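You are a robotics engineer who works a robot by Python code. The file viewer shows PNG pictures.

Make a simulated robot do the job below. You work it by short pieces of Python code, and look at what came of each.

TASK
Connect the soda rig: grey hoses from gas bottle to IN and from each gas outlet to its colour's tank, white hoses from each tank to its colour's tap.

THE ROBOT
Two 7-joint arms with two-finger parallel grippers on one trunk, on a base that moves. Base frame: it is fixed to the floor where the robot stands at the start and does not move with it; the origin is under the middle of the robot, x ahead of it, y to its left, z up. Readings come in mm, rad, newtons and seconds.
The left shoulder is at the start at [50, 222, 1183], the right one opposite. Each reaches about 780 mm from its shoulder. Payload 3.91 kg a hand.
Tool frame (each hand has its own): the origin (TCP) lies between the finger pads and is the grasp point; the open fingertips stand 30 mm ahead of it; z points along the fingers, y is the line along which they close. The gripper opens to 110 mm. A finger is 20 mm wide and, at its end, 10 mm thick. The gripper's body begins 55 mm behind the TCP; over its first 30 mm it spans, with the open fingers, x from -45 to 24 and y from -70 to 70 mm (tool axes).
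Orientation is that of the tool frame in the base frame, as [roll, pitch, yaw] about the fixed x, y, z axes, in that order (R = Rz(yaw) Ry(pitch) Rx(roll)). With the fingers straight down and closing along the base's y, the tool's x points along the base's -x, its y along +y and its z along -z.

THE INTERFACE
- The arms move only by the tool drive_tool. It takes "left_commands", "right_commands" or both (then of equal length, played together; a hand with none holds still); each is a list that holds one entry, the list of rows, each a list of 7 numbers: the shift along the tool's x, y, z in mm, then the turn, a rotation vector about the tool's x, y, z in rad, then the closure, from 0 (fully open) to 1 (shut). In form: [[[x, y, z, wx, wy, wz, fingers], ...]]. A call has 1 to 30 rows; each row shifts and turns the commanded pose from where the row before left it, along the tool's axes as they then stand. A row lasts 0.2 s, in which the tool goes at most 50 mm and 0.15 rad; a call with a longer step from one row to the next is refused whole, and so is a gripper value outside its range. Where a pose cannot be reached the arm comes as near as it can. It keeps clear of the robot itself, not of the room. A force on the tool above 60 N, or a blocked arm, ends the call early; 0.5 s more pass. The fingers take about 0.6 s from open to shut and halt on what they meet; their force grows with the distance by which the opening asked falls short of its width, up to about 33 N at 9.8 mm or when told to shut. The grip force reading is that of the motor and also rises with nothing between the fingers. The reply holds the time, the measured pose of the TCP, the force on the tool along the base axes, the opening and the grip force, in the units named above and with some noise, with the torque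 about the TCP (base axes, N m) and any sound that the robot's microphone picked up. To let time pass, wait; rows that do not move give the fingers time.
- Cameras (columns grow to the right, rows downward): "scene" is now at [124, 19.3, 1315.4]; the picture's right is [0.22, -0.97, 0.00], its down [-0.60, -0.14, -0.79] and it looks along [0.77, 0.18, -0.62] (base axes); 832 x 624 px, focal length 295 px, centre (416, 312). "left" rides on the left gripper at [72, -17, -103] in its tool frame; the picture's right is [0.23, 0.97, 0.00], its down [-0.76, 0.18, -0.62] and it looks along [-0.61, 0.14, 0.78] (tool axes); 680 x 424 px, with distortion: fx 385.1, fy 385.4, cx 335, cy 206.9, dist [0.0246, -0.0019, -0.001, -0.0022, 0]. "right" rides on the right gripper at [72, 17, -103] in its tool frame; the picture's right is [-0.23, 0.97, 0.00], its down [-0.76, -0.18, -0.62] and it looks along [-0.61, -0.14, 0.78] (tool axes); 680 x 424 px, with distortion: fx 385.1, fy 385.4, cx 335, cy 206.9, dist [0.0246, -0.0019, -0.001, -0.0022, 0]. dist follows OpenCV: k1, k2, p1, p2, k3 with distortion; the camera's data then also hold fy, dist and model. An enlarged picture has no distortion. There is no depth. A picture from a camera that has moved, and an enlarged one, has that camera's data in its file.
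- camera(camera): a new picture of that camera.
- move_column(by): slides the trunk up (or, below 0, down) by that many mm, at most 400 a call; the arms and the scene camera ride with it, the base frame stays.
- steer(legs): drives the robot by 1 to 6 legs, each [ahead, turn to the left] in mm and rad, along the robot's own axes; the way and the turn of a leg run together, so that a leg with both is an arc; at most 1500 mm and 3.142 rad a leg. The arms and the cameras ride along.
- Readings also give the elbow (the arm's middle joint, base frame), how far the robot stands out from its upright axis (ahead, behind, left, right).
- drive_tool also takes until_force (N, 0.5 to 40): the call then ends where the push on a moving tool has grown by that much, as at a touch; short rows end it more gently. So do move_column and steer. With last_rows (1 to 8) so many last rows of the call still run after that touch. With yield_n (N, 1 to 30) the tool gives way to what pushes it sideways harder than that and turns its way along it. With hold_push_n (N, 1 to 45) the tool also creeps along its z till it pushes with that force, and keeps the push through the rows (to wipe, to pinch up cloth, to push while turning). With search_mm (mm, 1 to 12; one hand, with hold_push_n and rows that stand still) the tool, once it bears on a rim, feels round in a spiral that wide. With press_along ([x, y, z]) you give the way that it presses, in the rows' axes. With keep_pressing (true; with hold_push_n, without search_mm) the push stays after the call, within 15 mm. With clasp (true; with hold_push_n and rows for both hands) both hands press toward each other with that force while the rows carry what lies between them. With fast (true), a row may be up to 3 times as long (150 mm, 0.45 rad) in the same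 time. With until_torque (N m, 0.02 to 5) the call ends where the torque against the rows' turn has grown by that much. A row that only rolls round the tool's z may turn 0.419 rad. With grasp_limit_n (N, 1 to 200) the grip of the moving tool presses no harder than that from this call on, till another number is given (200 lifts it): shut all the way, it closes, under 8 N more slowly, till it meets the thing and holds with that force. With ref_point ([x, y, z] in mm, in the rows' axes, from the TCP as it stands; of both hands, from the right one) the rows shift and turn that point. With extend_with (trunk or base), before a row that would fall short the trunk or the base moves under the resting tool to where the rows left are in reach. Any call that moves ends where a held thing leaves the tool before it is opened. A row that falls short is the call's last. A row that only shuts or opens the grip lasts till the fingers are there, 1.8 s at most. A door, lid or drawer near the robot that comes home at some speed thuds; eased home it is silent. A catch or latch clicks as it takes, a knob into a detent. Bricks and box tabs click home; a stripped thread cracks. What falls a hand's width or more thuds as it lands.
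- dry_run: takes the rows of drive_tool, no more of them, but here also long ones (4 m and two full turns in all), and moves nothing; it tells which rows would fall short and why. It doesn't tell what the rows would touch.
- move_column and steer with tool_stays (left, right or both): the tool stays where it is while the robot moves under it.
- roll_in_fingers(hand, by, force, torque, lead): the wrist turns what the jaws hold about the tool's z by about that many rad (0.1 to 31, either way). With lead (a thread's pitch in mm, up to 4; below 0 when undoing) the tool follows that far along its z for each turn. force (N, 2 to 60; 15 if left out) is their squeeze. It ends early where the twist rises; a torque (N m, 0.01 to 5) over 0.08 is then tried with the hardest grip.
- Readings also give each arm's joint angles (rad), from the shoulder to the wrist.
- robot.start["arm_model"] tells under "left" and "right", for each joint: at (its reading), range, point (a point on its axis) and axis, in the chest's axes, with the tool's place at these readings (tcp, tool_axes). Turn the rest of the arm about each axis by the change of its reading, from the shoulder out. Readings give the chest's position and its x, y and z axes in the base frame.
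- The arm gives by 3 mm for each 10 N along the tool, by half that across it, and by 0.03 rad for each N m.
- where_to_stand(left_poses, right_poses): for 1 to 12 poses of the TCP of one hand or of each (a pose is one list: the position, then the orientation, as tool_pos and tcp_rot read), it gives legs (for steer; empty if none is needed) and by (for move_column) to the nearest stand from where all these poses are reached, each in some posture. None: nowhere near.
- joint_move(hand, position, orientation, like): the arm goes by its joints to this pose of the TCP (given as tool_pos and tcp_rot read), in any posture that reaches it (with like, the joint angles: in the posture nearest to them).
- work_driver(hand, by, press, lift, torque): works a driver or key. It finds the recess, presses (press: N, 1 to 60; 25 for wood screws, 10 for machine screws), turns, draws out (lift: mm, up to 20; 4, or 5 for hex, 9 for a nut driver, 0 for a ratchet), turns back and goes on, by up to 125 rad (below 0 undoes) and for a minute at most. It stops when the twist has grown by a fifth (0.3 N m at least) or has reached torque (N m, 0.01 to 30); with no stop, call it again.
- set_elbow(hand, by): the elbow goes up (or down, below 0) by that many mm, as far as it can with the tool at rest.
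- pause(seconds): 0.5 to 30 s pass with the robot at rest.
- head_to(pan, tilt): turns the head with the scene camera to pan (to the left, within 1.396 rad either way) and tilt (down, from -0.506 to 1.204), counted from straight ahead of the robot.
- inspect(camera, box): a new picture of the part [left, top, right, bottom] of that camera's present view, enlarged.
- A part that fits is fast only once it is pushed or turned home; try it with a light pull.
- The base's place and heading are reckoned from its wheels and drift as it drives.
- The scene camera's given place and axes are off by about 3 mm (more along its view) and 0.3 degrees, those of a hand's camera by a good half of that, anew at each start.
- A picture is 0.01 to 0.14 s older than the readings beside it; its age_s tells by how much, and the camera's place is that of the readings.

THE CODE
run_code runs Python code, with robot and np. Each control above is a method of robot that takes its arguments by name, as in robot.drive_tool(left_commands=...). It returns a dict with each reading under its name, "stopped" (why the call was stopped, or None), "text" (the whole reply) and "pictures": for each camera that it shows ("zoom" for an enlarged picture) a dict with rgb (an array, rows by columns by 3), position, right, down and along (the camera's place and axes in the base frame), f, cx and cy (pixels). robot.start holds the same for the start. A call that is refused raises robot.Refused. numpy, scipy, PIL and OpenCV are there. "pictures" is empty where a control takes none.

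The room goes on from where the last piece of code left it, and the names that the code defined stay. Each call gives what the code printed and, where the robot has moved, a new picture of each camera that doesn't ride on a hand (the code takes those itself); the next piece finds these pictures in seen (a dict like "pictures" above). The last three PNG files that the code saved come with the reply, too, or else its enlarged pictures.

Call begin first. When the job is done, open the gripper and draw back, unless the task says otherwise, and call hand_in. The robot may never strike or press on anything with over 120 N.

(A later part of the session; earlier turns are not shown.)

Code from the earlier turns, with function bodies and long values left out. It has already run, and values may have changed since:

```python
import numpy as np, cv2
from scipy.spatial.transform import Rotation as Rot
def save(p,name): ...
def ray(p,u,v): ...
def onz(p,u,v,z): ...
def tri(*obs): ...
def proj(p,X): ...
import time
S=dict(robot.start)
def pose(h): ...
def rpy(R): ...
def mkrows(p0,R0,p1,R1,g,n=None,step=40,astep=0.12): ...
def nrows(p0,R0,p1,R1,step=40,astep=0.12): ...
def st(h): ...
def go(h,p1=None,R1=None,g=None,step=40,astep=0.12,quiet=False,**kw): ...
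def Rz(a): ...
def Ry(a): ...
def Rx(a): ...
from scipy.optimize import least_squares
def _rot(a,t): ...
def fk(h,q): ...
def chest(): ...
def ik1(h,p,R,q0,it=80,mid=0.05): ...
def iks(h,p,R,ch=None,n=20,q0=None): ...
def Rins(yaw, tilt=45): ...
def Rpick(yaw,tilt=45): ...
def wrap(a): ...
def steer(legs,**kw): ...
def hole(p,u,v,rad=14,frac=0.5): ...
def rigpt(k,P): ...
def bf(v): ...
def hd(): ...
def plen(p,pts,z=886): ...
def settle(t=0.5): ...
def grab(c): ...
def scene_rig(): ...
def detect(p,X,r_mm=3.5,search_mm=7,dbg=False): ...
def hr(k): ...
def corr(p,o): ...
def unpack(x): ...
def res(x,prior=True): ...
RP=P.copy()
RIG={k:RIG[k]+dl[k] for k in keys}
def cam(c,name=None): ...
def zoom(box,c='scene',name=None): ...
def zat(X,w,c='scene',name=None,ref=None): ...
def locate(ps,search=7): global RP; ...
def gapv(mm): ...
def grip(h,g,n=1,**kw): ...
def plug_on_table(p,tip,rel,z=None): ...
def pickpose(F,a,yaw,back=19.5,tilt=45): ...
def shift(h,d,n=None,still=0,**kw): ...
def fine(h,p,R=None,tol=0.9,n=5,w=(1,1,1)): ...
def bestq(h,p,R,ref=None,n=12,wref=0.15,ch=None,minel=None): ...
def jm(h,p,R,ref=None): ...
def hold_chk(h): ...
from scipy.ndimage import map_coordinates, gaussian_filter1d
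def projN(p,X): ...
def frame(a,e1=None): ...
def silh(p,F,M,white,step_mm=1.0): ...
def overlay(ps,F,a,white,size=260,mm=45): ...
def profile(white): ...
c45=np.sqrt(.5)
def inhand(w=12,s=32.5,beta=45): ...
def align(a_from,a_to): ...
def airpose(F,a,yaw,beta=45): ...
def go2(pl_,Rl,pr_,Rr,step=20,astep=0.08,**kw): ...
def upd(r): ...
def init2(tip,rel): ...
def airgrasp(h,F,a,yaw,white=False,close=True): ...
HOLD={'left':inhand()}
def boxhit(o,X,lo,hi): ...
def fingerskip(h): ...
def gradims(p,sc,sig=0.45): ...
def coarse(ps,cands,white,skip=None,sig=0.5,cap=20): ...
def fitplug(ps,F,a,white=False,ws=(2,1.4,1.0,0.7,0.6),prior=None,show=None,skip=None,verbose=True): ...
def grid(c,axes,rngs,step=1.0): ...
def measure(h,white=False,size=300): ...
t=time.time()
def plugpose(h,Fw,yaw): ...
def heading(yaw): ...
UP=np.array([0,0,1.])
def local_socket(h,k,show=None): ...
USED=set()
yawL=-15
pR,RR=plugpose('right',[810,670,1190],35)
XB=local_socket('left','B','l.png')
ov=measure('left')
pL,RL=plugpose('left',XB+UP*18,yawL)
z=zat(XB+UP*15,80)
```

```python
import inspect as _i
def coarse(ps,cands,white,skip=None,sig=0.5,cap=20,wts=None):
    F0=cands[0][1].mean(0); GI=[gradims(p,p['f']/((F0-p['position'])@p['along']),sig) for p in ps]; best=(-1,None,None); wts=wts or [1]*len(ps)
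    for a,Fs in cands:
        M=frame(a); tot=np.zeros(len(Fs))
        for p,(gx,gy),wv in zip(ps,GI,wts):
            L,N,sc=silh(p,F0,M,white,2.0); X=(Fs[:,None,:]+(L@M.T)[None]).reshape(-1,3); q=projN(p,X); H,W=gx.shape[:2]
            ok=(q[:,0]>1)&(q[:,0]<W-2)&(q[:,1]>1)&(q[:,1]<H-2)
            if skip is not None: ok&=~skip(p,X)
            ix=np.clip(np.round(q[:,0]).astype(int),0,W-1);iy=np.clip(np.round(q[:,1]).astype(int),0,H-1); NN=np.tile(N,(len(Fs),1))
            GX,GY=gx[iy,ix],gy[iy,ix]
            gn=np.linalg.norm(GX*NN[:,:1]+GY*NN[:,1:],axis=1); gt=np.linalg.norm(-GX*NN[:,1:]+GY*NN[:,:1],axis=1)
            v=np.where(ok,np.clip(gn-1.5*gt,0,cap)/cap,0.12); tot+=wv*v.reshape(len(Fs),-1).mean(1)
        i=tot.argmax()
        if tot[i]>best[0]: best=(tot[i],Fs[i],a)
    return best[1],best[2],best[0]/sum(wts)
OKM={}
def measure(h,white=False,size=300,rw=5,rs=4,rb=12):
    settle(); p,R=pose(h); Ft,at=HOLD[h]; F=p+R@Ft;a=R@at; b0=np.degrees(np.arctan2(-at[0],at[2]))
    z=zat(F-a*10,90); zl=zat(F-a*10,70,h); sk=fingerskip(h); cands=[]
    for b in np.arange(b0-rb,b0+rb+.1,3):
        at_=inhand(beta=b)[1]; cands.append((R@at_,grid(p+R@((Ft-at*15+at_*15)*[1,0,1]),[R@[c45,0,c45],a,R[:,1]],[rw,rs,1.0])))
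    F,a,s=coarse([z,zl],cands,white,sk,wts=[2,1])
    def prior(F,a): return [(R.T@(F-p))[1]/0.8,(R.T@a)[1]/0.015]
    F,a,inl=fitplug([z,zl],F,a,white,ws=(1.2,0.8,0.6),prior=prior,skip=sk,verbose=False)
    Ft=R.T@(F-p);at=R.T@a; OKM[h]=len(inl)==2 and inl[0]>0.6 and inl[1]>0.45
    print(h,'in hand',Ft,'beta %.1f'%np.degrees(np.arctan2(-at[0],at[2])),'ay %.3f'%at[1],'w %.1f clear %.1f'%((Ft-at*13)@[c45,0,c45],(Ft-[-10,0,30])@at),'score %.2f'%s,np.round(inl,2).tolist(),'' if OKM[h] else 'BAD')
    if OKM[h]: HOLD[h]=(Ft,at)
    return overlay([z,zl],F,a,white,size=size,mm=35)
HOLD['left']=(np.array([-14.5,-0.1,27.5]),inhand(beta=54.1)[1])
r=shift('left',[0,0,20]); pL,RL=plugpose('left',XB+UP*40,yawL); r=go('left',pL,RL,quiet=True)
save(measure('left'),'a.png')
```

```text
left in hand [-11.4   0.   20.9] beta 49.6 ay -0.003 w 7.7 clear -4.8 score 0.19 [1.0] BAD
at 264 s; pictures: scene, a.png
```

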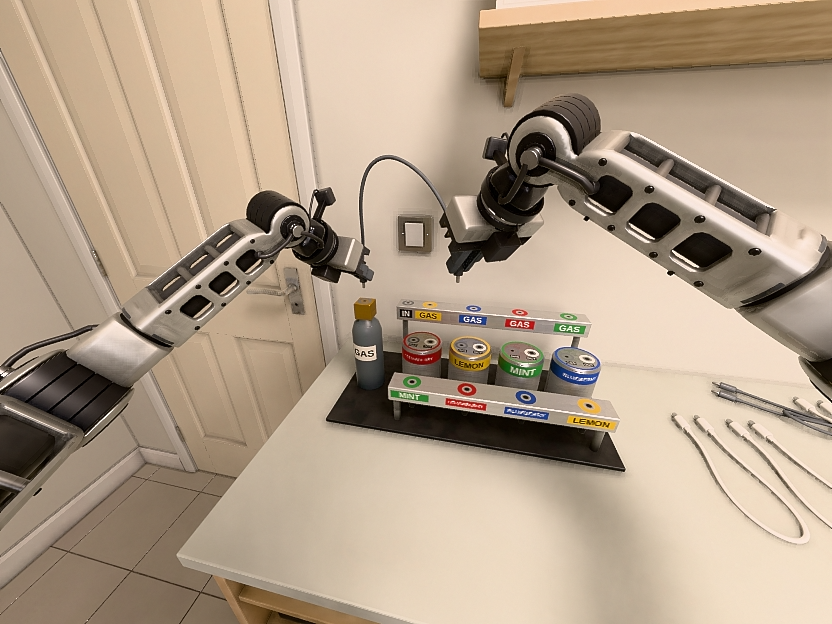

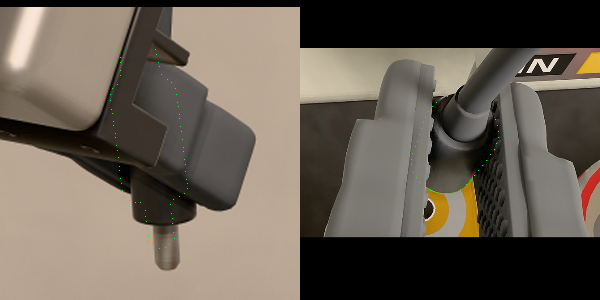

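```python
def fingerskip(h):
    p0,R0=pose(h); g=S[h+'_finger_gap']/2
    def sk(p,X):
        o=R0.T@(p['position']-p0); L=(X-p0)@R0; m=np.zeros(len(X),bool)
        for s in(1,-1):
            for (t,z0,z1) in((11.5,-60,31.0),(16,-60,8)):
                y=sorted([s*(g-0.5),s*(g+t)]); m|=boxhit(o,L,np.array([-11,y[0],z0]),np.array([11,y[1],z1]))
        m|=boxhit(o,L,np.array([-22,-70,-120.]),np.array([22,70,-54.]))
        m|=boxhit(o,L,np.array([-45,-22,-120.]),np.array([-20,22,-75.]))
        return m
    return sk
save(measure('left'),'a.png')
```

```text
left in hand [-15.3   0.7  26.1] beta 53.7 ay -0.019 w 9.6 clear 1.9 score 0.41 [1.0, 1.0]
at 265 s; pictures: scene, a.png
```

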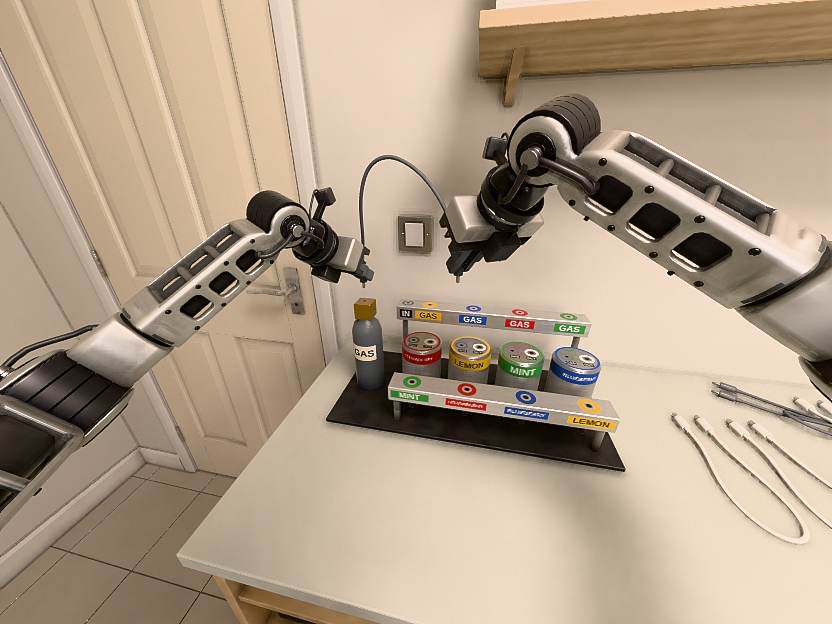

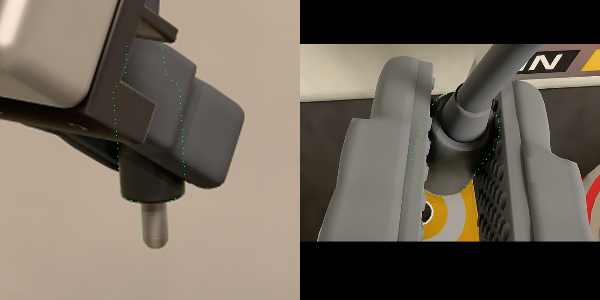

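```python
def face(h):
    p,R=pose(h); return p+R@HOLD[h][0]
pL,RL=plugpose('left',XB+UP*19,yawL); fine('left',pL,RL,tol=0.7,w=(1,1,0.3)); print('face-socket',face('left')-XB)
z=zat(XB+UP*15,80); ims=[cv2.resize(z['rgb'],(400,300),interpolation=cv2.INTER_AREA)]
r=shift('left',[0,0,-13],n=13,until_force=5); print('face-socket',face('left')-XB,S['left_ft_force'])
z=zat(XB+UP*15,80); ims.append(cv2.resize(z['rgb'],(400,300),interpolation=cv2.INTER_AREA)); save(np.hstack(ims),'a.png')
```

```text
face-socket [-0.   0.8 19.4]
STOPPED: stopped in row 11 (left hand): the force on the tool changed by as much as was asked; the commanded pose now lies on the row's line, as far along as the tool go
face-socket [ 0.4  0.  10.4] [-2.7, -1.5, -0.6]
at 272 s; pictures: scene, a.png
```

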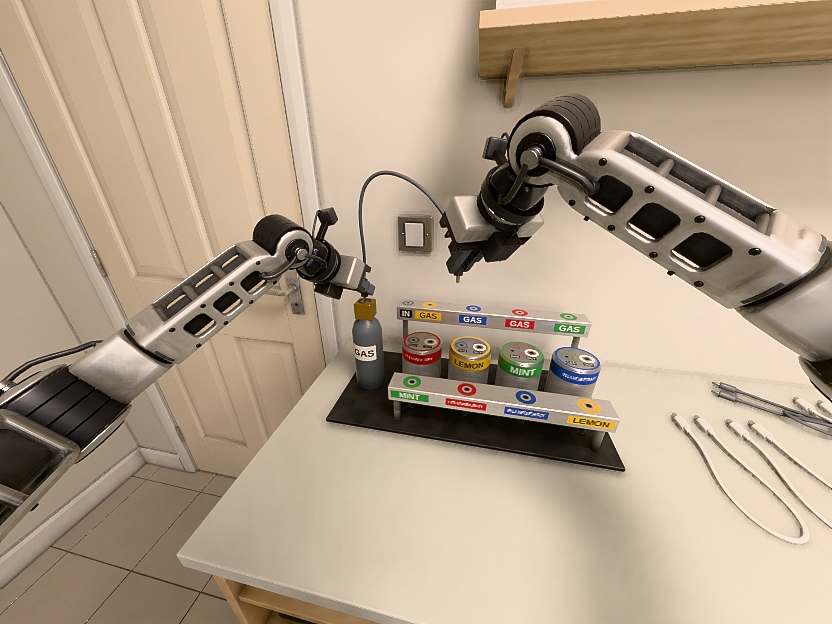

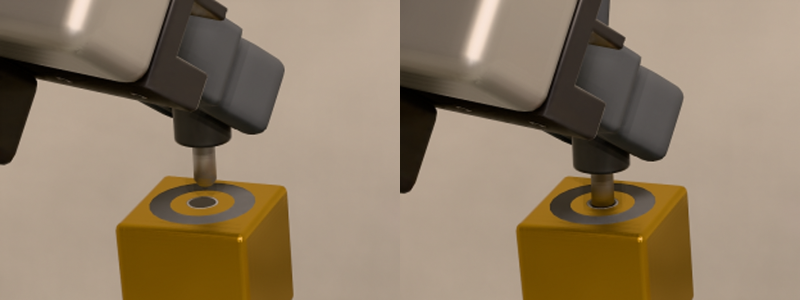

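```python
r=grip('left',1.0,grasp_limit_n=200); st('left')
r=shift('left',[-0.6,-0.3,-13],n=13,until_force=20); print('face-socket',face('left')-XB,S['left_ft_force']); print(r['text'][-420:])
z=zat(XB+UP*15,80,name='a.png')
```

```text
left p [ 873.2  866.1 1133.3] z [0.78, -0.21, -0.59] x [0.57, -0.15, 0.81] F [-2.3, -0.4, -0.6] gap 12.5 gf 22.1 q [1.21, 0.71, -0.79, 1.52, -2.19, 1.18, 0.31]
face-socket [-0.8  0.   5.2] [-0.6, 2.0, 8.8]
, 1.41, 0.538]
right_elbow: [583.2, 356.7, 1221.7]
left joints allow a turn about the tool's z of: [3.491, -3.316]
trunk travel left (down, up): [-426.0, 56.0]
robot x, y, heading: [236.1, 617.9, 0.022]
stands out: [674.0, 293.0, 483.0, 342.0]
chest position: [234.3, 619.0, 1183.7]
chest axes: [[0.9998, 0.0204, 0.0013], [-0.0204, 0.9998, 0.0002], [-0.0013, -0.0002, 1.0]]
head pan, tilt: [0.201, 0.449]
stops so far: 1
at 275 s; pictures: scene, a.png
```

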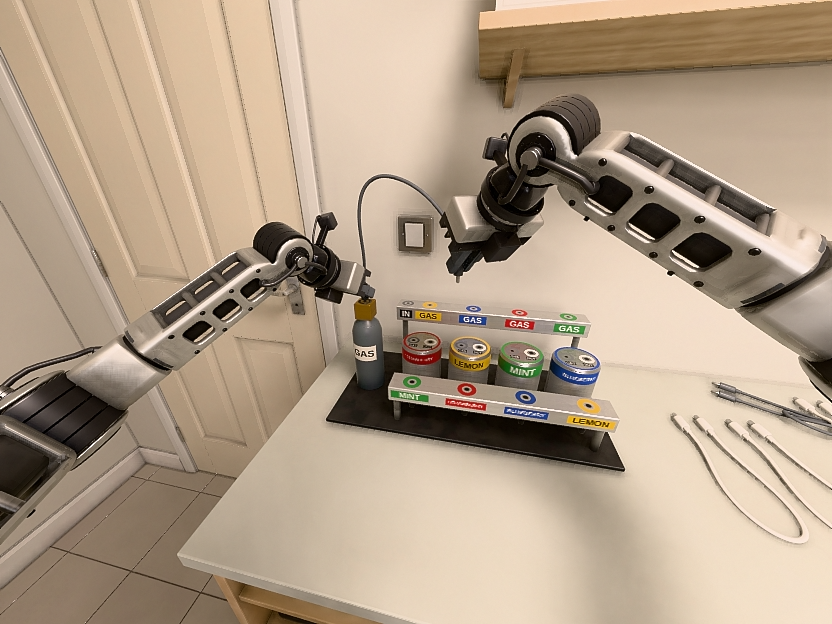

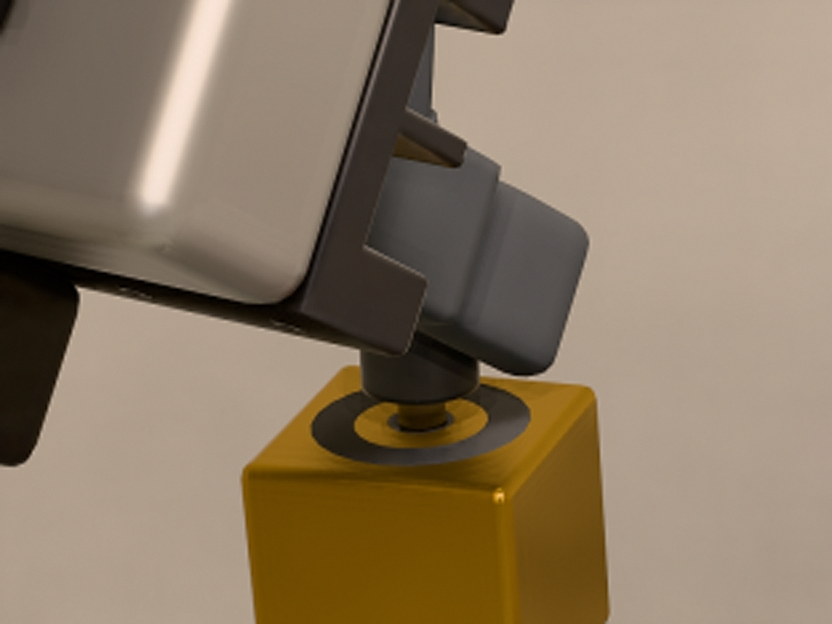

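```python
settle(); print('face-socket',face('left')-XB,S['left_ft_force'])
r=shift('left',[0,0,-8],n=10,still=2,until_force=15); print('face-socket',face('left')-XB,S['left_ft_force']); print(r['text'][-200:]); st('left')
z=zat(XB+UP*15,80,name='a.png')
```

```text
face-socket [-0.8  0.   5.2] [-1.7, 0.5, 9.2]
  > heard: snap
face-socket [-0.  -0.4 -0.5] [-1.7, 1.5, 12.9]
4.0, 342.0]
chest position: [234.0, 619.0, 1183.7]
chest axes: [[0.9998, 0.0204, 0.0016], [-0.0204, 0.9998, 0.0003], [-0.0016, -0.0003, 1.0]]
head pan, tilt: [0.201, 0.449]
heard: snap
stops so far: 1
left p [ 872.1  865.7 1121.9] z [0.79, -0.21, -0.57] x [0.55, -0.15, 0.82] F [-1.7, 1.5, 12.9] gap 12.5 gf 23.2 q [1.16, 0.73, -0.78, 1.54, -2.22, 1.12, 0.32]
at 278 s; pictures: scene, a.png
```

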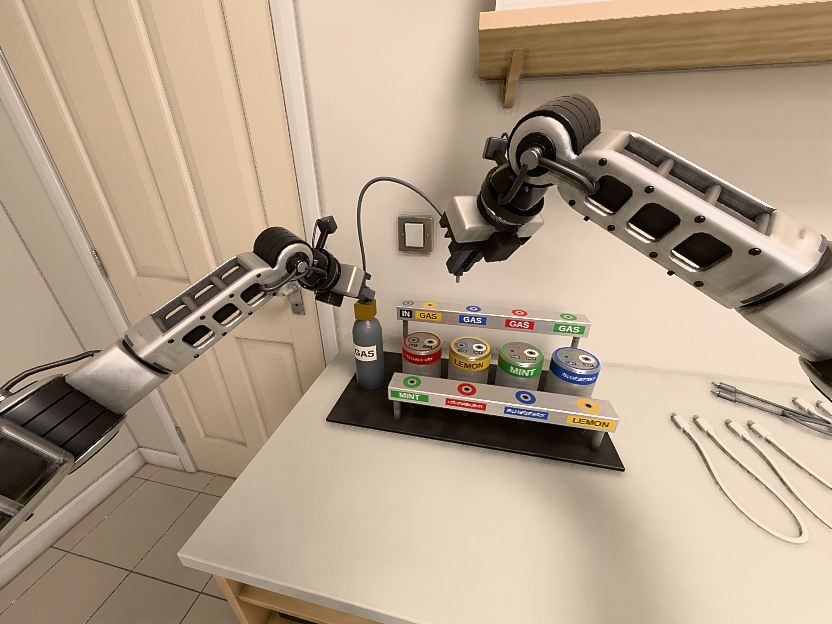

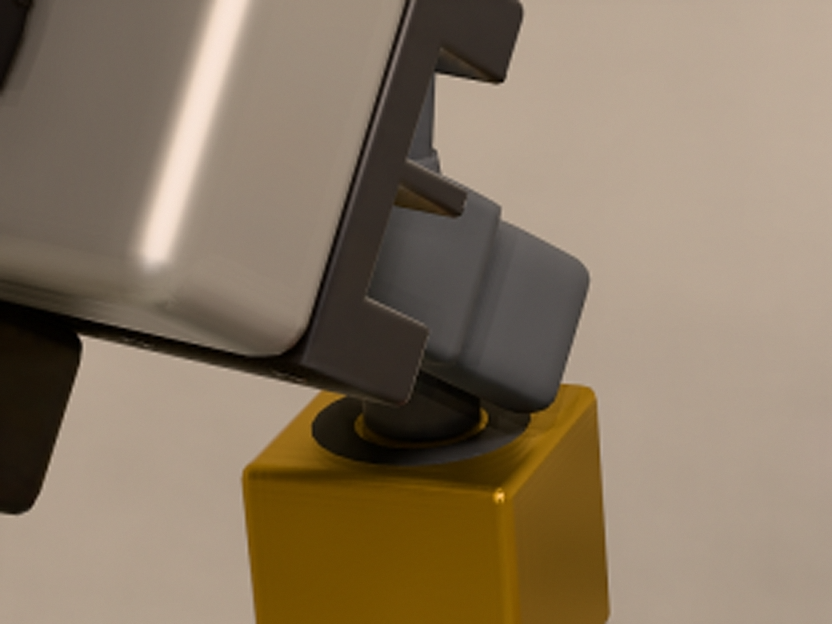

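```python
for dz in (8,3,2):
    r=shift('left',[0,0,dz],n=3,still=3); print(dz,'face-socket',face('left')-XB,S['left_ft_force'])
    if S['left_ft_force'][2]<-2.5: break
```

```text
8 face-socket [ 0.2 -0.5 -0.6] [-2.8, -0.5, 4.0]
3 face-socket [-1.4  0.2  1.1] [-5.0, 1.6, -0.3]
2 face-socket [-1.4  0.2  1.1] [-3.4, 1.6, -1.8]
at 282 s; pictures: scene
```

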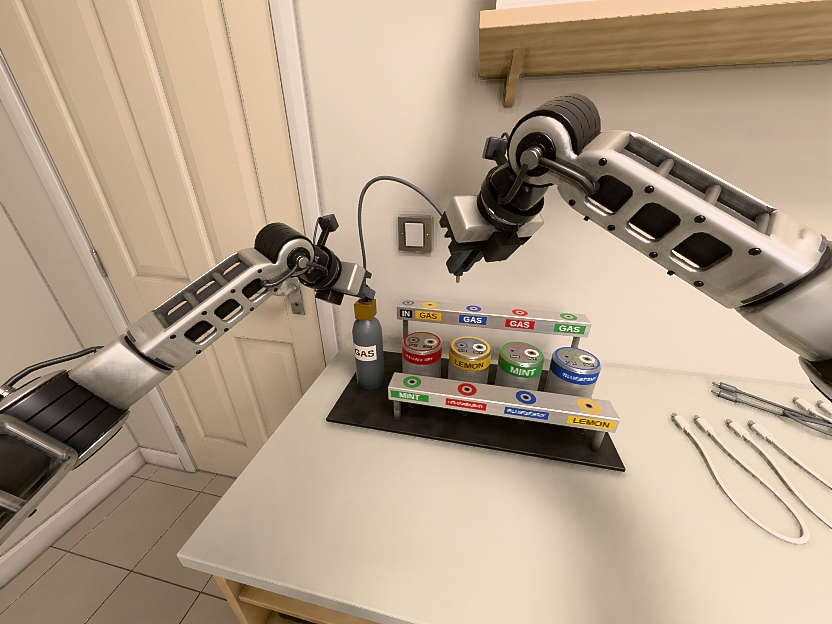

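```python
r=shift('left',[-1,0.3,2.5],n=3,still=3); print('face-socket',face('left')-XB,S['left_ft_force'])
z=zat(XB+UP*15,80); ims=[cv2.resize(z['rgb'],(400,300),interpolation=cv2.INTER_AREA)]
r=shift('left',[0,0,-10],n=6,still=3); print('face-socket',face('left')-XB,S['left_ft_force'])
r=shift('left',[0,0,5],n=3,still=2); print('face-socket',face('left')-XB,S['left_ft_force'])
r=grip('left',gapv(28),3)
p0,R0=pose('left'); r=shift('left',-R0[:,2]*50,n=6); r=shift('left',-R0[:,2]*80+[0,20,0],n=5)
USED.add('B')
z=zat(XB+UP*15,80); ims.append(cv2.resize(z['rgb'],(400,300),interpolation=cv2.INTER_AREA)); save(np.hstack(ims),'a.png')
```

```text
face-socket [-1.4  0.2  1.3] [-1.1, 2.2, -11.2]
face-socket [-1.5  0.2  1.3] [-3.0, 4.3, 2.8]
face-socket [-1.4  0.2  1.3] [-3.5, 4.2, -5.0]
at 291 s; pictures: scene, a.png
```

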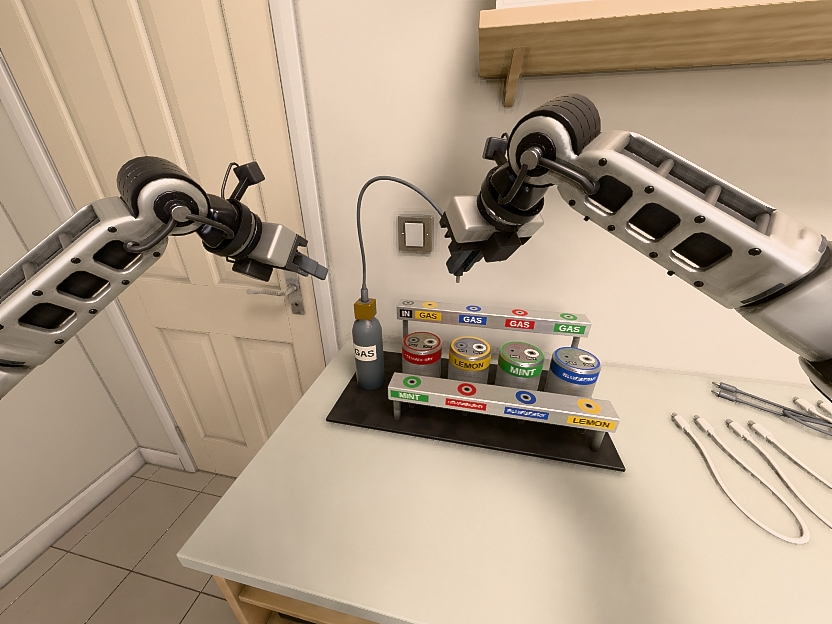

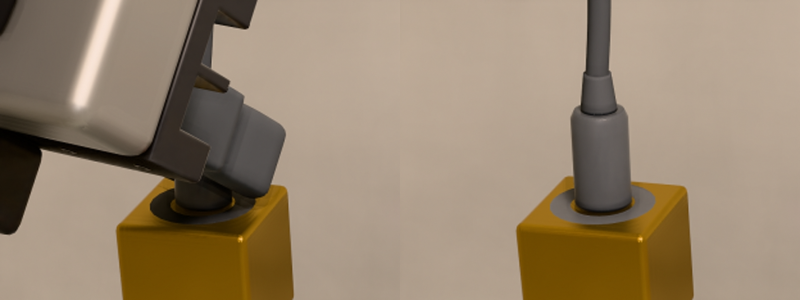

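```python
r=go('left',bf([420,330,1200]),Rins(hd(),45),quiet=True)
XI=rigpt('IN',RP); pR,RR=plugpose('right',XI,35)
c,C=chest()
for dh in (15,25,35):
    s=bestq('right',pR,RR,ch=(c,Rz(dh)@C),n=6); print(dh,s and (np.round(s['q'],2).tolist(),s['el']))
r=steer([[0,0.5]],tool_stays='right'); st('right')
r=upd(robot.head_to(pan=-0.3,tilt=0.45)); settle()
locate(scene_rig())
```

```text
err 3.7 0.006 left p [ 652.3  958.9 1200.7] z [0.7, 0.01, -0.71] x [0.71, 0.02, 0.7] F [0.5, 0.3, 0.5] gap 27.7 gf 0.0 q [1.18, 1.32, -0.52, 2.19, -1.82, 1.62, 0.73]
15 None
25 ([1.49, 0.31, -1.16, 0.81, -2.12, 1.05, 0.32], array([ 670. ,  503.3, 1168.8]))
35 ([1.42, 0.66, -1.14, 1.13, -2.16, 1.13, 0.47], array([ 703.7,  480.1, 1156.5]))
base [235.1, 617.4, 0.519] chest [235.4, 620.5, 1184.7]
right p [ 796.7  659.9 1220.9] z [0.57, 0.39, -0.72] x [0.59, 0.41, 0.69] F [-0.2, 0.6, 0.2] gap 13.0 gf 20.9 q [1.59, 0.94, -0.98, 1.91, -1.93, 1.62, 0.76]
rig [888.38, 586.33, 1.97, 0.46] 31 rms 0.05
at 299 s; pictures: scene, 408_zoom.png, 409_zoom.png, 410_zoom.png
```

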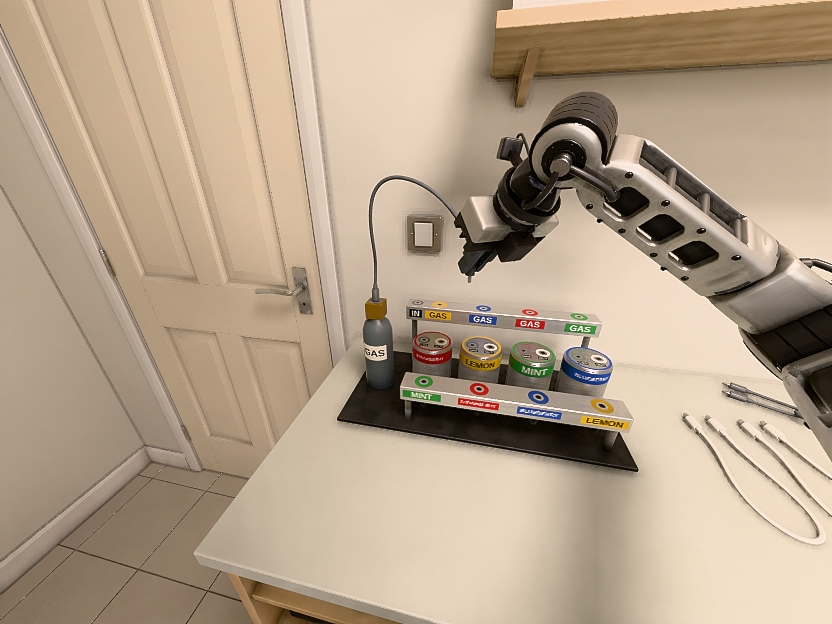

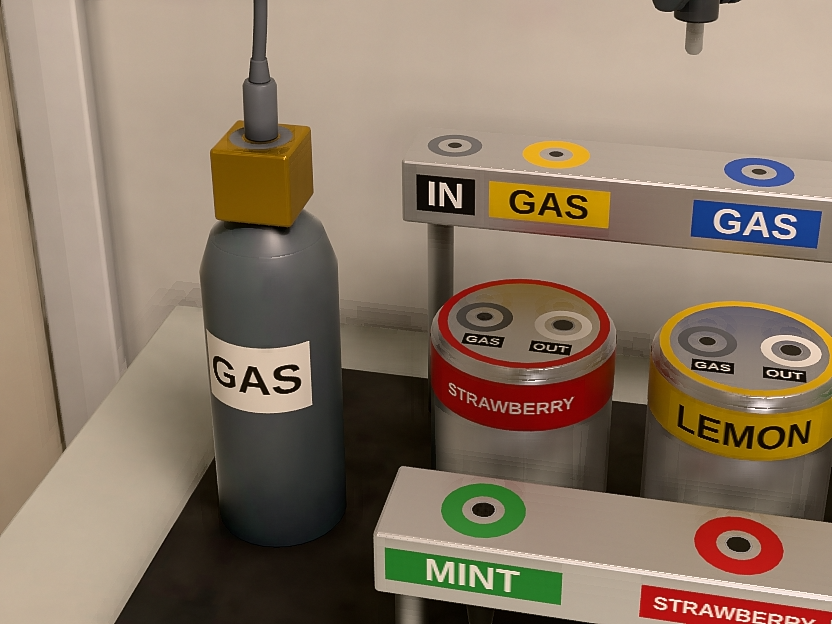

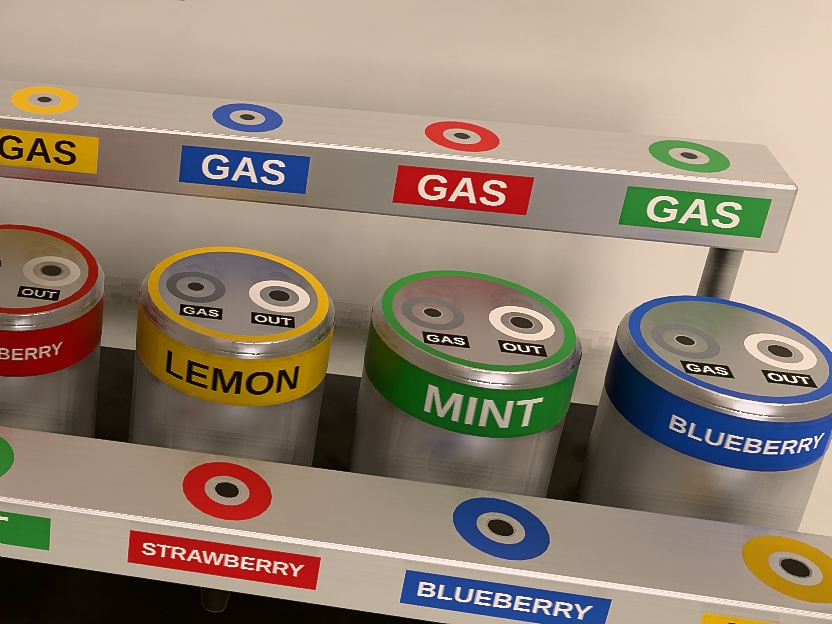

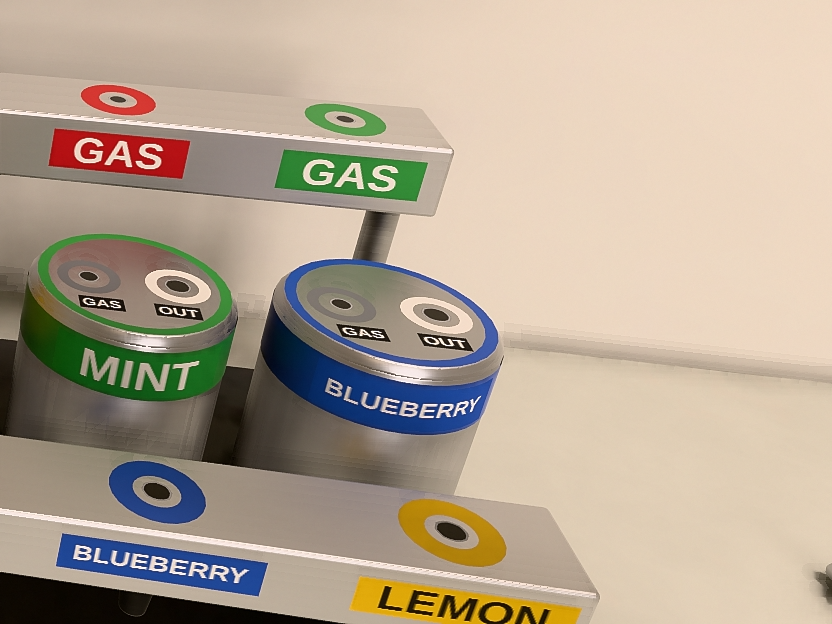

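```python
def small(p,w=400):
    im=p['rgb'] if isinstance(p,dict) else p
    return cv2.resize(im,(w,int(round(im.shape[0]*w/im.shape[1]))),interpolation=cv2.INTER_AREA)
def hcat(ims):
    H=max(i.shape[0] for i in ims); return np.hstack([np.pad(i,((0,H-i.shape[0]),(0,0),(0,0))) for i in ims])
XS={}
def prehover(h,k,yaw,white=False,up=50,back=25):
    X=rigpt(k,RP); p,R=plugpose(h,X+UP*up-heading(yaw)*back,yaw); r=go(h,p,R,step=15,astep=0.08,quiet=True)
    if r['stopped']: return False
    XS[k]=local_socket(h,k,'l.png'); save(measure(h,white),'a.png'); return OKM[h]
XI=rigpt('IN',RP); yawR=30
pR,RR=plugpose('right',XI+UP*100-heading(yawR)*60,yawR); r=go('right',pR,RR,step=15)
prehover('right','IN',yawR)
```

```text
err 2.3 0.004 right p [ 919.6  752.9 1187.1] z [0.6, 0.35, -0.72] x [0.63, 0.36, 0.69] F [0.0, 0.8, -1.4] gap 13.0 gf 21.0 q [1.59, 0.57, -1.1, 1.25, -2.15, 1.4, 0.58]
err 5.0 0.005 right p [ 946.9  767.4 1141.8] z [0.6, 0.35, -0.72] x [0.62, 0.36, 0.69] F [-0.7, 0.1, -0.4] gap 13.0 gf 21.1 q [1.53, 0.51, -1.13, 1.11, -2.19, 1.26, 0.54]
socket offsets {'My': [-0.1, -0.8]} -> [-0.1 -0.8  0. ]
right in hand [-11.3   0.1  35.9] beta 41.7 ay 0.008 w 16.6 clear 5.2 score 0.41 [1.0, 0.81]
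at 304 s; pictures: scene, l.png, a.png
```

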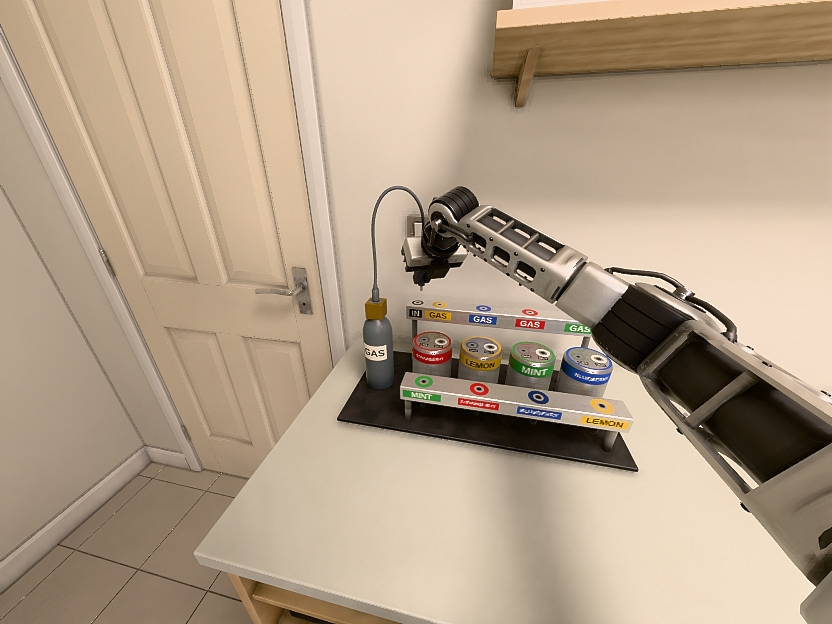

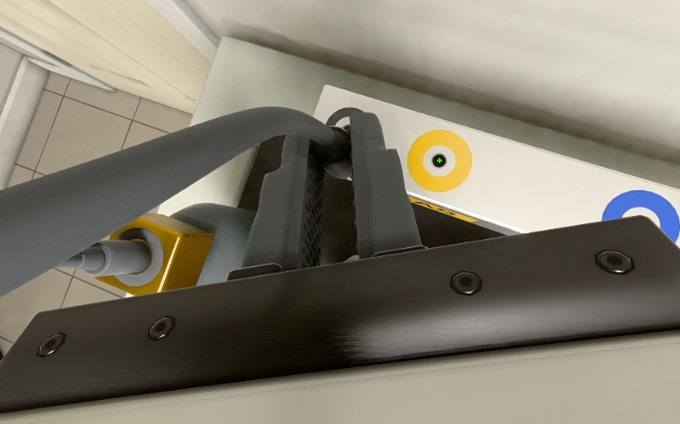

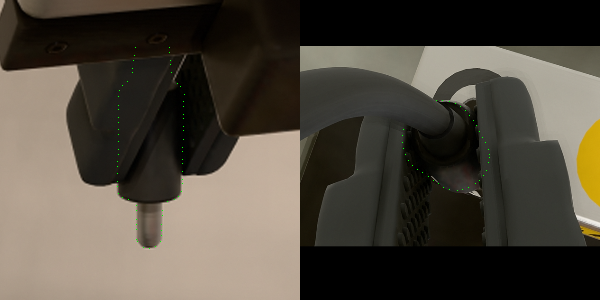

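```python
def Fz(h): return S[h+'_ft_force'][2]
def insert(h,k,yaw):
    X=XS[k]; ims=[]
    p,R=plugpose(h,X+UP*27,yaw); r=go(h,p,R,step=10,quiet=True)
    if r['stopped']: return False
    p,R=plugpose(h,X+UP*19.5,yaw); fine(h,p,R,tol=0.7,w=(1,1,0.3)); print('hover',face(h)-X,S[h+'_ft_force'])
    ims.append(small(zat(X+UP*15,70),300))
    r=shift(h,[0,0,-14],n=14,until_force=6); d=face(h)-X; print('entered',d,S[h+'_ft_force'])
    ims.append(small(zat(X+UP*15,70),300)); save(hcat(ims),'a.png')
    if d[2]>11.5: print('not in the hole yet'); return False
    return pushhome(h,k,ims)
def pushhome(h,k,ims=None):
    X=XS[k]; ims=ims or []; snapped=False; tot=0
    for i in range(6):
        f=np.array(S[h+'_ft_force']); lat=np.clip(f[:2]*0.12,-0.6,0.6)*(np.linalg.norm(f[:2])>2.5)
        dz=12 if i==0 else 4
        r=shift(h,[*lat,-dz],n=dz,still=3); d=face(h)-X; snapped|='snap' in r['text']; print(' push',d,S[h+'_ft_force'])
        if snapped or Fz(h)>24 or r['stopped']: break
    ims.append(small(zat(X+UP*15,70),300)); save(hcat(ims),'a.png')
    if not snapped: print('NO SNAP'); return False
    for i in range(6):
        f=np.array(S[h+'_ft_force']); lat=np.clip(f[:2]*0.15,-0.8,0.8)*(np.linalg.norm(f[:2])>2.5)
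        r=shift(h,[*lat,float(np.clip((Fz(h)+3.5)*0.6,1,8))],n=3,still=3); d=face(h)-X; print(' pull',d,S[h+'_ft_force'])
        if Fz(h)<-2.5 or d[2]>4: break
    ok=Fz(h)<-2 and d[2]<3
    if ok: shift(h,[0,0,Fz(h)*0.6],n=2,still=1); USED.add(k)
    print('SEATED' if ok else 'LOOSE?'); return ok
def release(h,k,gap=26,back=110):
    grip(h,gapv(gap),3); p0,R0=pose(h)
    shift(h,-R0[:,2]*45,n=6); r=shift(h,-R0[:,2]*(back-45),n=6,still=1)
    return small(zat(XS[k]+UP*15,70),300)
ok=insert('right','IN',yawR)
```

```text
err 3.6 0.008 right p [ 969.9  780.5 1112.8] z [0.58, 0.33, -0.74] x [0.64, 0.37, 0.67] F [-0.6, -0.1, 0.1] gap 13.0 gf 21.0 q [1.52, 0.4, -1.14, 0.89, -2.18, 1.19, 0.45]
hover [ 0.   0.7 19.4] [0.7, -0.5, -0.7]
entered [0.4 2.2 8.8] [3.0, 0.2, 2.2]
 push [0.3 0.4 1.5] [3.5, -0.5, 11.9]
  > heard: snap
 push [ 1.   1.7 -2.2] [-1.7, -2.6, 12.1]
 pull [ 0.4  2.  -1.8] [-2.3, -1.2, 1.5]
 pull [ 0.5  2.  -1.7] [-2.0, 2.7, -4.5]
SEATED
at 320 s; pictures: scene, a.png
```

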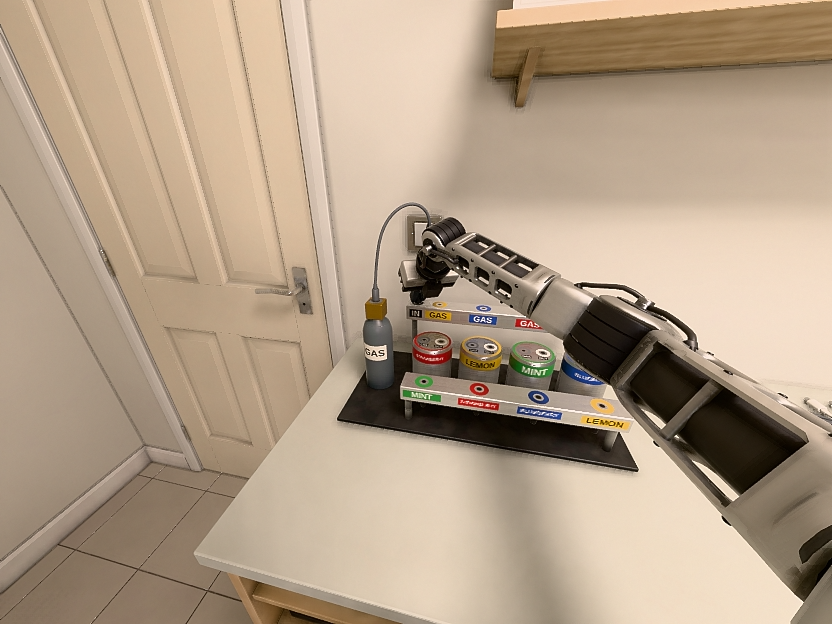

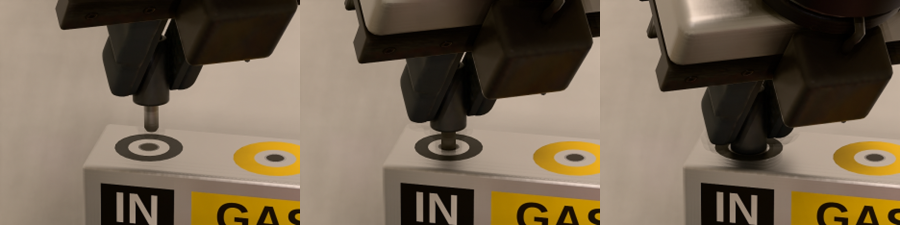

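```python
im=release('right','IN'); pr=cam('right')
r=shift('right',[-80,-80,20],still=2)
save(hcat([im,small(pr,360),small(zat(rigpt('IN',RP)+[-40,30,90],420),480)]),'a.png')
```

```text
at 325 s; pictures: scene, a.png
```

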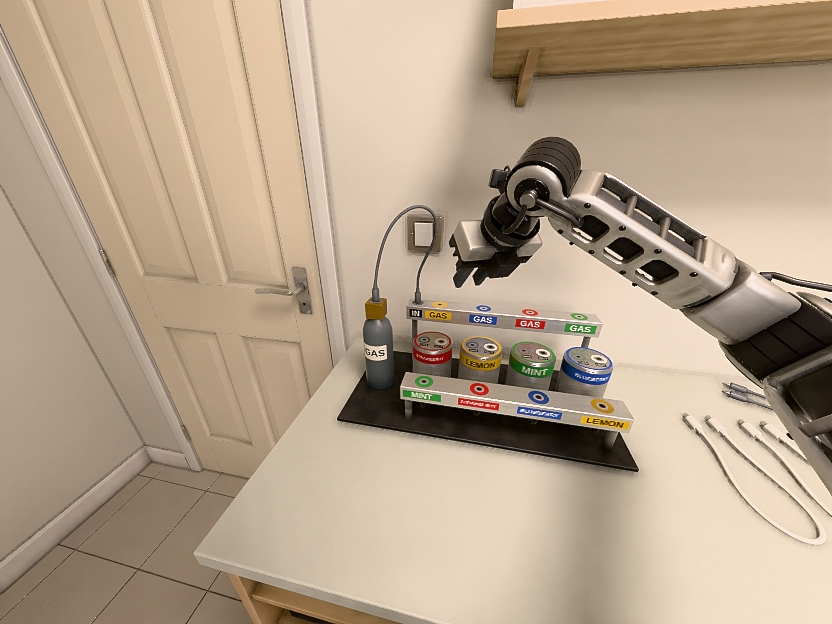

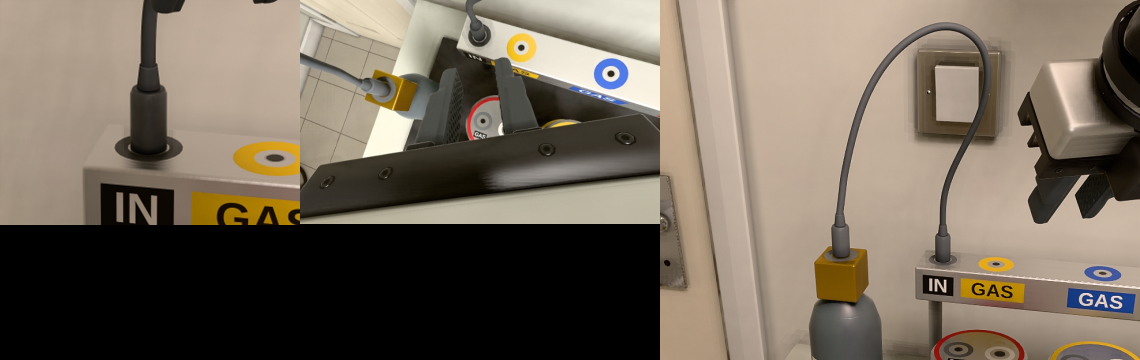

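```python
def W(u,v,z=0): return Rz(RP[3])@np.array([u,v,0.])+np.array([RP[0],RP[1],z])
def toR(X): return Rz(-RP[3])@(np.array([X[0]-RP[0],X[1]-RP[1],0.]))+[0,0,X[2]]
def base_rig():
    q=toR(chest()[0]); return q[0],q[1],hd()-RP[3]
def nav(u,v,h,**kw):
    """turn, drive, turn; forward or backward, whichever turns less"""
    c=chest()[0]; T=W(u,v); d=T[:2]-c[:2]; L=np.linalg.norm(d); h0=np.radians(hd()); h1=np.radians(h+RP[3]); legs=[]
    if L>8:
        ang=np.arctan2(d[1],d[0]); opts=[(abs(wrap(ang-h0))+abs(wrap(h1-ang)),ang,L),(abs(wrap(ang+np.pi-h0))+abs(wrap(h1-ang-np.pi)),ang+np.pi,-L)]
        _,ang,L=min(opts); legs=[[0,wrap(ang-h0)],[L,0],[0,wrap(h1-ang)]]
    else: legs=[[0,wrap(h1-h0)]]
    legs=[l for l in legs if abs(l[0])>1 or abs(l[1])>0.01]
    if legs: r=steer(legs,**kw)
    print('in rig frame',np.array(base_rig()))
def look(X):
    c=chest()[0]; d=np.array(X)-(c+[0,0,140]); pan=wrap(np.arctan2(d[1],d[0])-np.radians(hd())); tilt=np.arctan2(-d[2],np.hypot(d[0],d[1])-100)
    upd(robot.head_to(pan=float(np.clip(pan,-1.39,1.39)),tilt=float(np.clip(tilt,-0.5,1.2)))); settle()
def colmaps(rgb):
    hsv=cv2.cvtColor(rgb,cv2.COLOR_RGB2HSV).astype(float); H,Sa=hsv[...,0]*2,hsv[...,1]/255
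    def m(h0,w,s0): return (np.abs((H-h0+180)%360-180)<w)&(Sa>s0)
    return {'r':m(0,14,0.55),'y':m(42,12,0.58),'g':m(125,35,0.35),'b':m(225,25,0.4)}
def findrig():
    global RP
    look(W(0,0,1000)); z=zat(W(0,0,1010),620); cm={k:cv2.GaussianBlur(v.astype(np.float32),(0,0),1.5) for k,v in colmaps(z['rgb']).items()}
    an=np.linspace(0,2*np.pi,12,endpoint=False); ring=np.c_[np.cos(an),np.sin(an),0*an]*11
    ks=['My','Mb','Mr','Mg','Tg','Tr','Tb','Ty']; best=(-1,None); g=grid(np.zeros(3),[[1,0,0],[0,1,0]],[39,60],3.0)
    for dy in np.arange(-4,4.1,1):
        P=RP+[0,0,0,dy]; tot=np.zeros(len(g))
        for k in ks:
            for rr,sg in((1,1),(1.7,-0.5)):
                X=(g[:,None]+(rigpt(k,P)+ring*rr)[None]).reshape(-1,3); q=projN(z,X)
                tot+=sg*map_coordinates(cm[k[1]],[q[:,1],q[:,0]],order=1).reshape(len(g),-1).mean(1)
        i=tot.argmax()
        if tot[i]>best[0]: best=(tot[i],P+np.r_[g[i],0])
    print('coarse rig',best[1],'score %.1f'%best[0]); RP=best[1]
    locate([zat(W(0,110,1015),330),zat(W(0,-100,1015),330)],5)
    save(small(z,520),'a.png')
def park(z=1200):
    go2(bf([420,300,z]),Rins(hd(),45),bf([420,-300,z]),Rins(hd(),45),step=35,astep=0.12)
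park()
nav(-690,-330,0); findrig()
look(W(-150,-560,880)); zh=zat(W(-130,-560,885),620,name='b.png')
```

```text
err 2.0 left p [ 452.2 1088.6 1201.5] z [0.62, 0.35, -0.71] x [0.62, 0.34, 0.71] F [-0.5, -0.5, -0.8] gap 27.7 gf 0.0 q [1.23, 1.22, -0.55, 2.25, -1.87, 1.71, 0.82]
err 3.2 right p [ 747.8  563.9 1202.3] z [0.62, 0.34, -0.7] x [0.61, 0.35, 0.71] F [-0.7, -0.1, -0.4] gap 25.8 gf 0.1 q [1.49, 1.31, -0.84, 2.26, -1.8, 1.6, 0.86]
base [190.4, 253.2, 0.005] chest [189.2, 255.7, 1183.5]
in rig frame [-701.8 -325.    -0.1]
coarse rig [879.4 598.3   2.    0.5] score 6.4
rig [879.58, 598.61, 1.67, 0.88] 20 rms 0.12
at 339 s; pictures: scene, a.png, b.png
```

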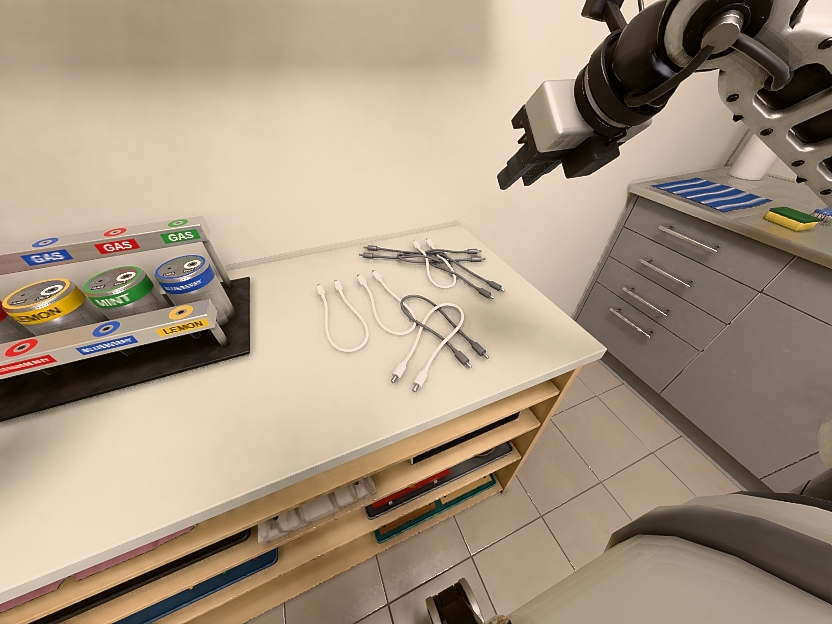

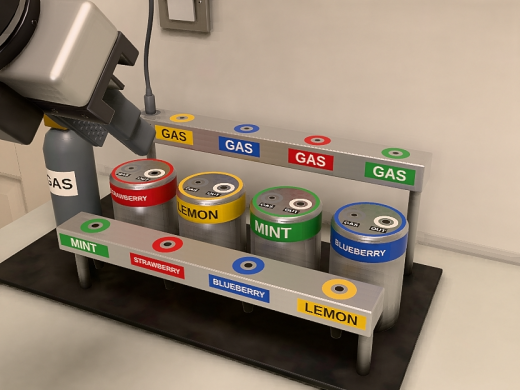

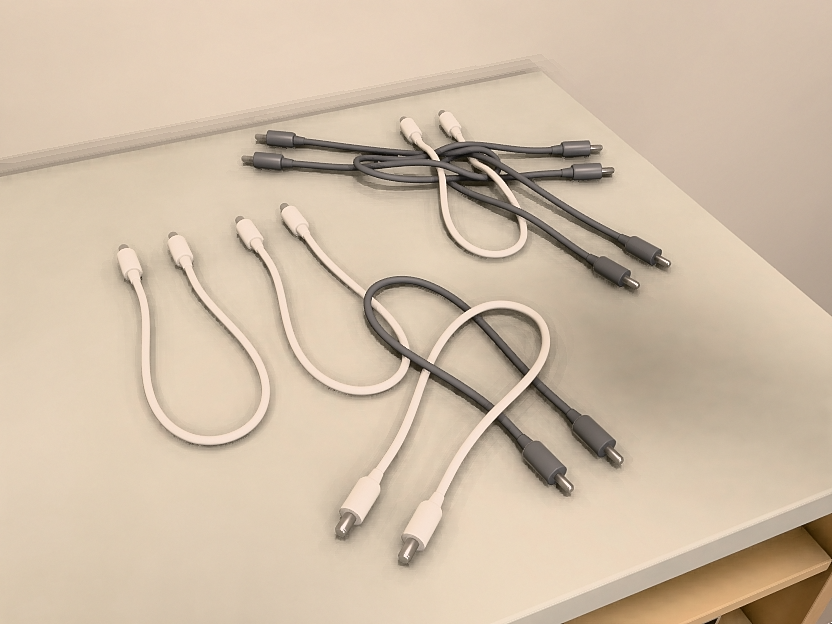

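```python
TZ=878.8
def fit_table(p,tip,rel,white,zc=None):
    zc=TZ+7.5 if zc is None else zc
    F,a,yaw=plug_on_table(p,tip,rel,zc); z=zat(F-a*10,100); cands=[]
    for dy in range(-12,13,3): 
        a_=heading(yaw+dy); cands.append((a_,grid(F-a*12+a_*12,[[1,0,0],[0,1,0]],[5,5])))
    F,a,s=coarse([z],cands,white,cap=10)
    F,a,inl=fitplug([z],F,a,white,ws=(1.2,0.8,0.6),prior=lambda F,a:[(F[2]-a[2]*13-zc)/0.2,a[2]/0.03])
    return F,a,overlay([z],F,a,white)
F1,a1,ov=fit_table(zh,(404,562),(438,495),True)
save(hcat([ov,small(zat(F1-a1*10,70),400)]),'a.png')
```

```text
face [571.9 113.8 886.3] yaw 134.5 len 50.4
plug F [572.4 113.8 886.8] a [-0.685, 0.727, 0.041] inl [0.89]
at 339 s; pictures: a.png
```

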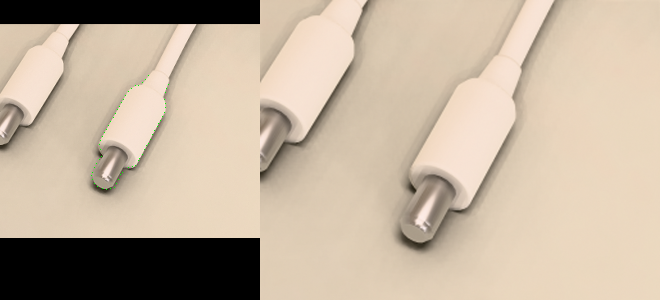

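```python
def table_pick(h,F,a,gap=34,flip=False,force=20,use_jm=True,hov=130):
    yaw=np.degrees(np.arctan2(a[1],a[0]))+(180 if flip else 0); C=F-a*13.5; R=Rins(yaw,0); pg=np.array([C[0],C[1],TZ+30])
    if use_jm: jm(h,pg+UP*hov,R)
    r=go(h,pg+UP*35,R,g=gapv(gap),step=25,quiet=True); fine(h,pg+UP*22,R,tol=1.2,w=(1,1,0.2))
    i0=cam(h)['rgb'][0:260,210:470]
    r=shift(h,[0,0,-15],n=5,until_force=5)
    if not r['stopped']: r=shift(h,[0,0,-12],n=12,until_force=4)
    zt=pose(h)[0][2]; print('touch at',zt)
    if zt>TZ+34: print('touched early'); save(hcat([i0,cam(h)['rgb'][0:260,210:470]]),'a.png'); return False
    shift(h,[0,0,-1],n=1,still=2); grip(h,gapv(22),2); grip(h,1.0,grasp_limit_n=force); i1=cam(h)['rgb'][0:260,210:470]
    shift(h,[0,0,25],n=5,still=2); st(h); save(hcat([i0,i1,cam(h)['rgb'][0:260,210:470]]),'a.png')
    return 11<S[h+'_finger_gap']<16
ok=table_pick('right',F1,a1); print(ok)
if ok:
    r=go('right',[620,110,1060],Rins(110,15),step=12,astep=0.06)
```

```text
right p [ 581.5  103.8 1038.4] z [0.01, 0.0, -1.0] x [-0.68, 0.73, -0.0] F [-0.1, -0.3, -0.1] gap 25.8 gf 0.1 q [1.72, 0.79, -1.6, 2.01, -1.45, 1.59, -1.1]
STOPPED: stopped in row 8 (right hand): the force on the tool changed by as much as was asked; the commanded pose now lies on the row's line, as far along as the tool go
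touch at 910.4
right p [580.2 106.9 933.9] z [-0.0, 0.0, -1.0] x [-0.69, 0.73, 0.0] F [-0.1, 1.5, 0.2] gap 13.9 gf 20.3 q [1.53, 0.77, -1.73, 2.0, -1.68, 1.41, -1.08]
True
err 1.7 0.005 right p [ 620.4  108.4 1060.5] z [-0.09, 0.25, -0.96] x [-0.33, 0.91, 0.26] F [-0.2, 0.9, -0.8] gap 13.9 gf 19.9 q [1.7, 0.81, -1.54, 1.78, -1.25, 1.51, -0.94]
at 355 s; pictures: scene, a.png
```

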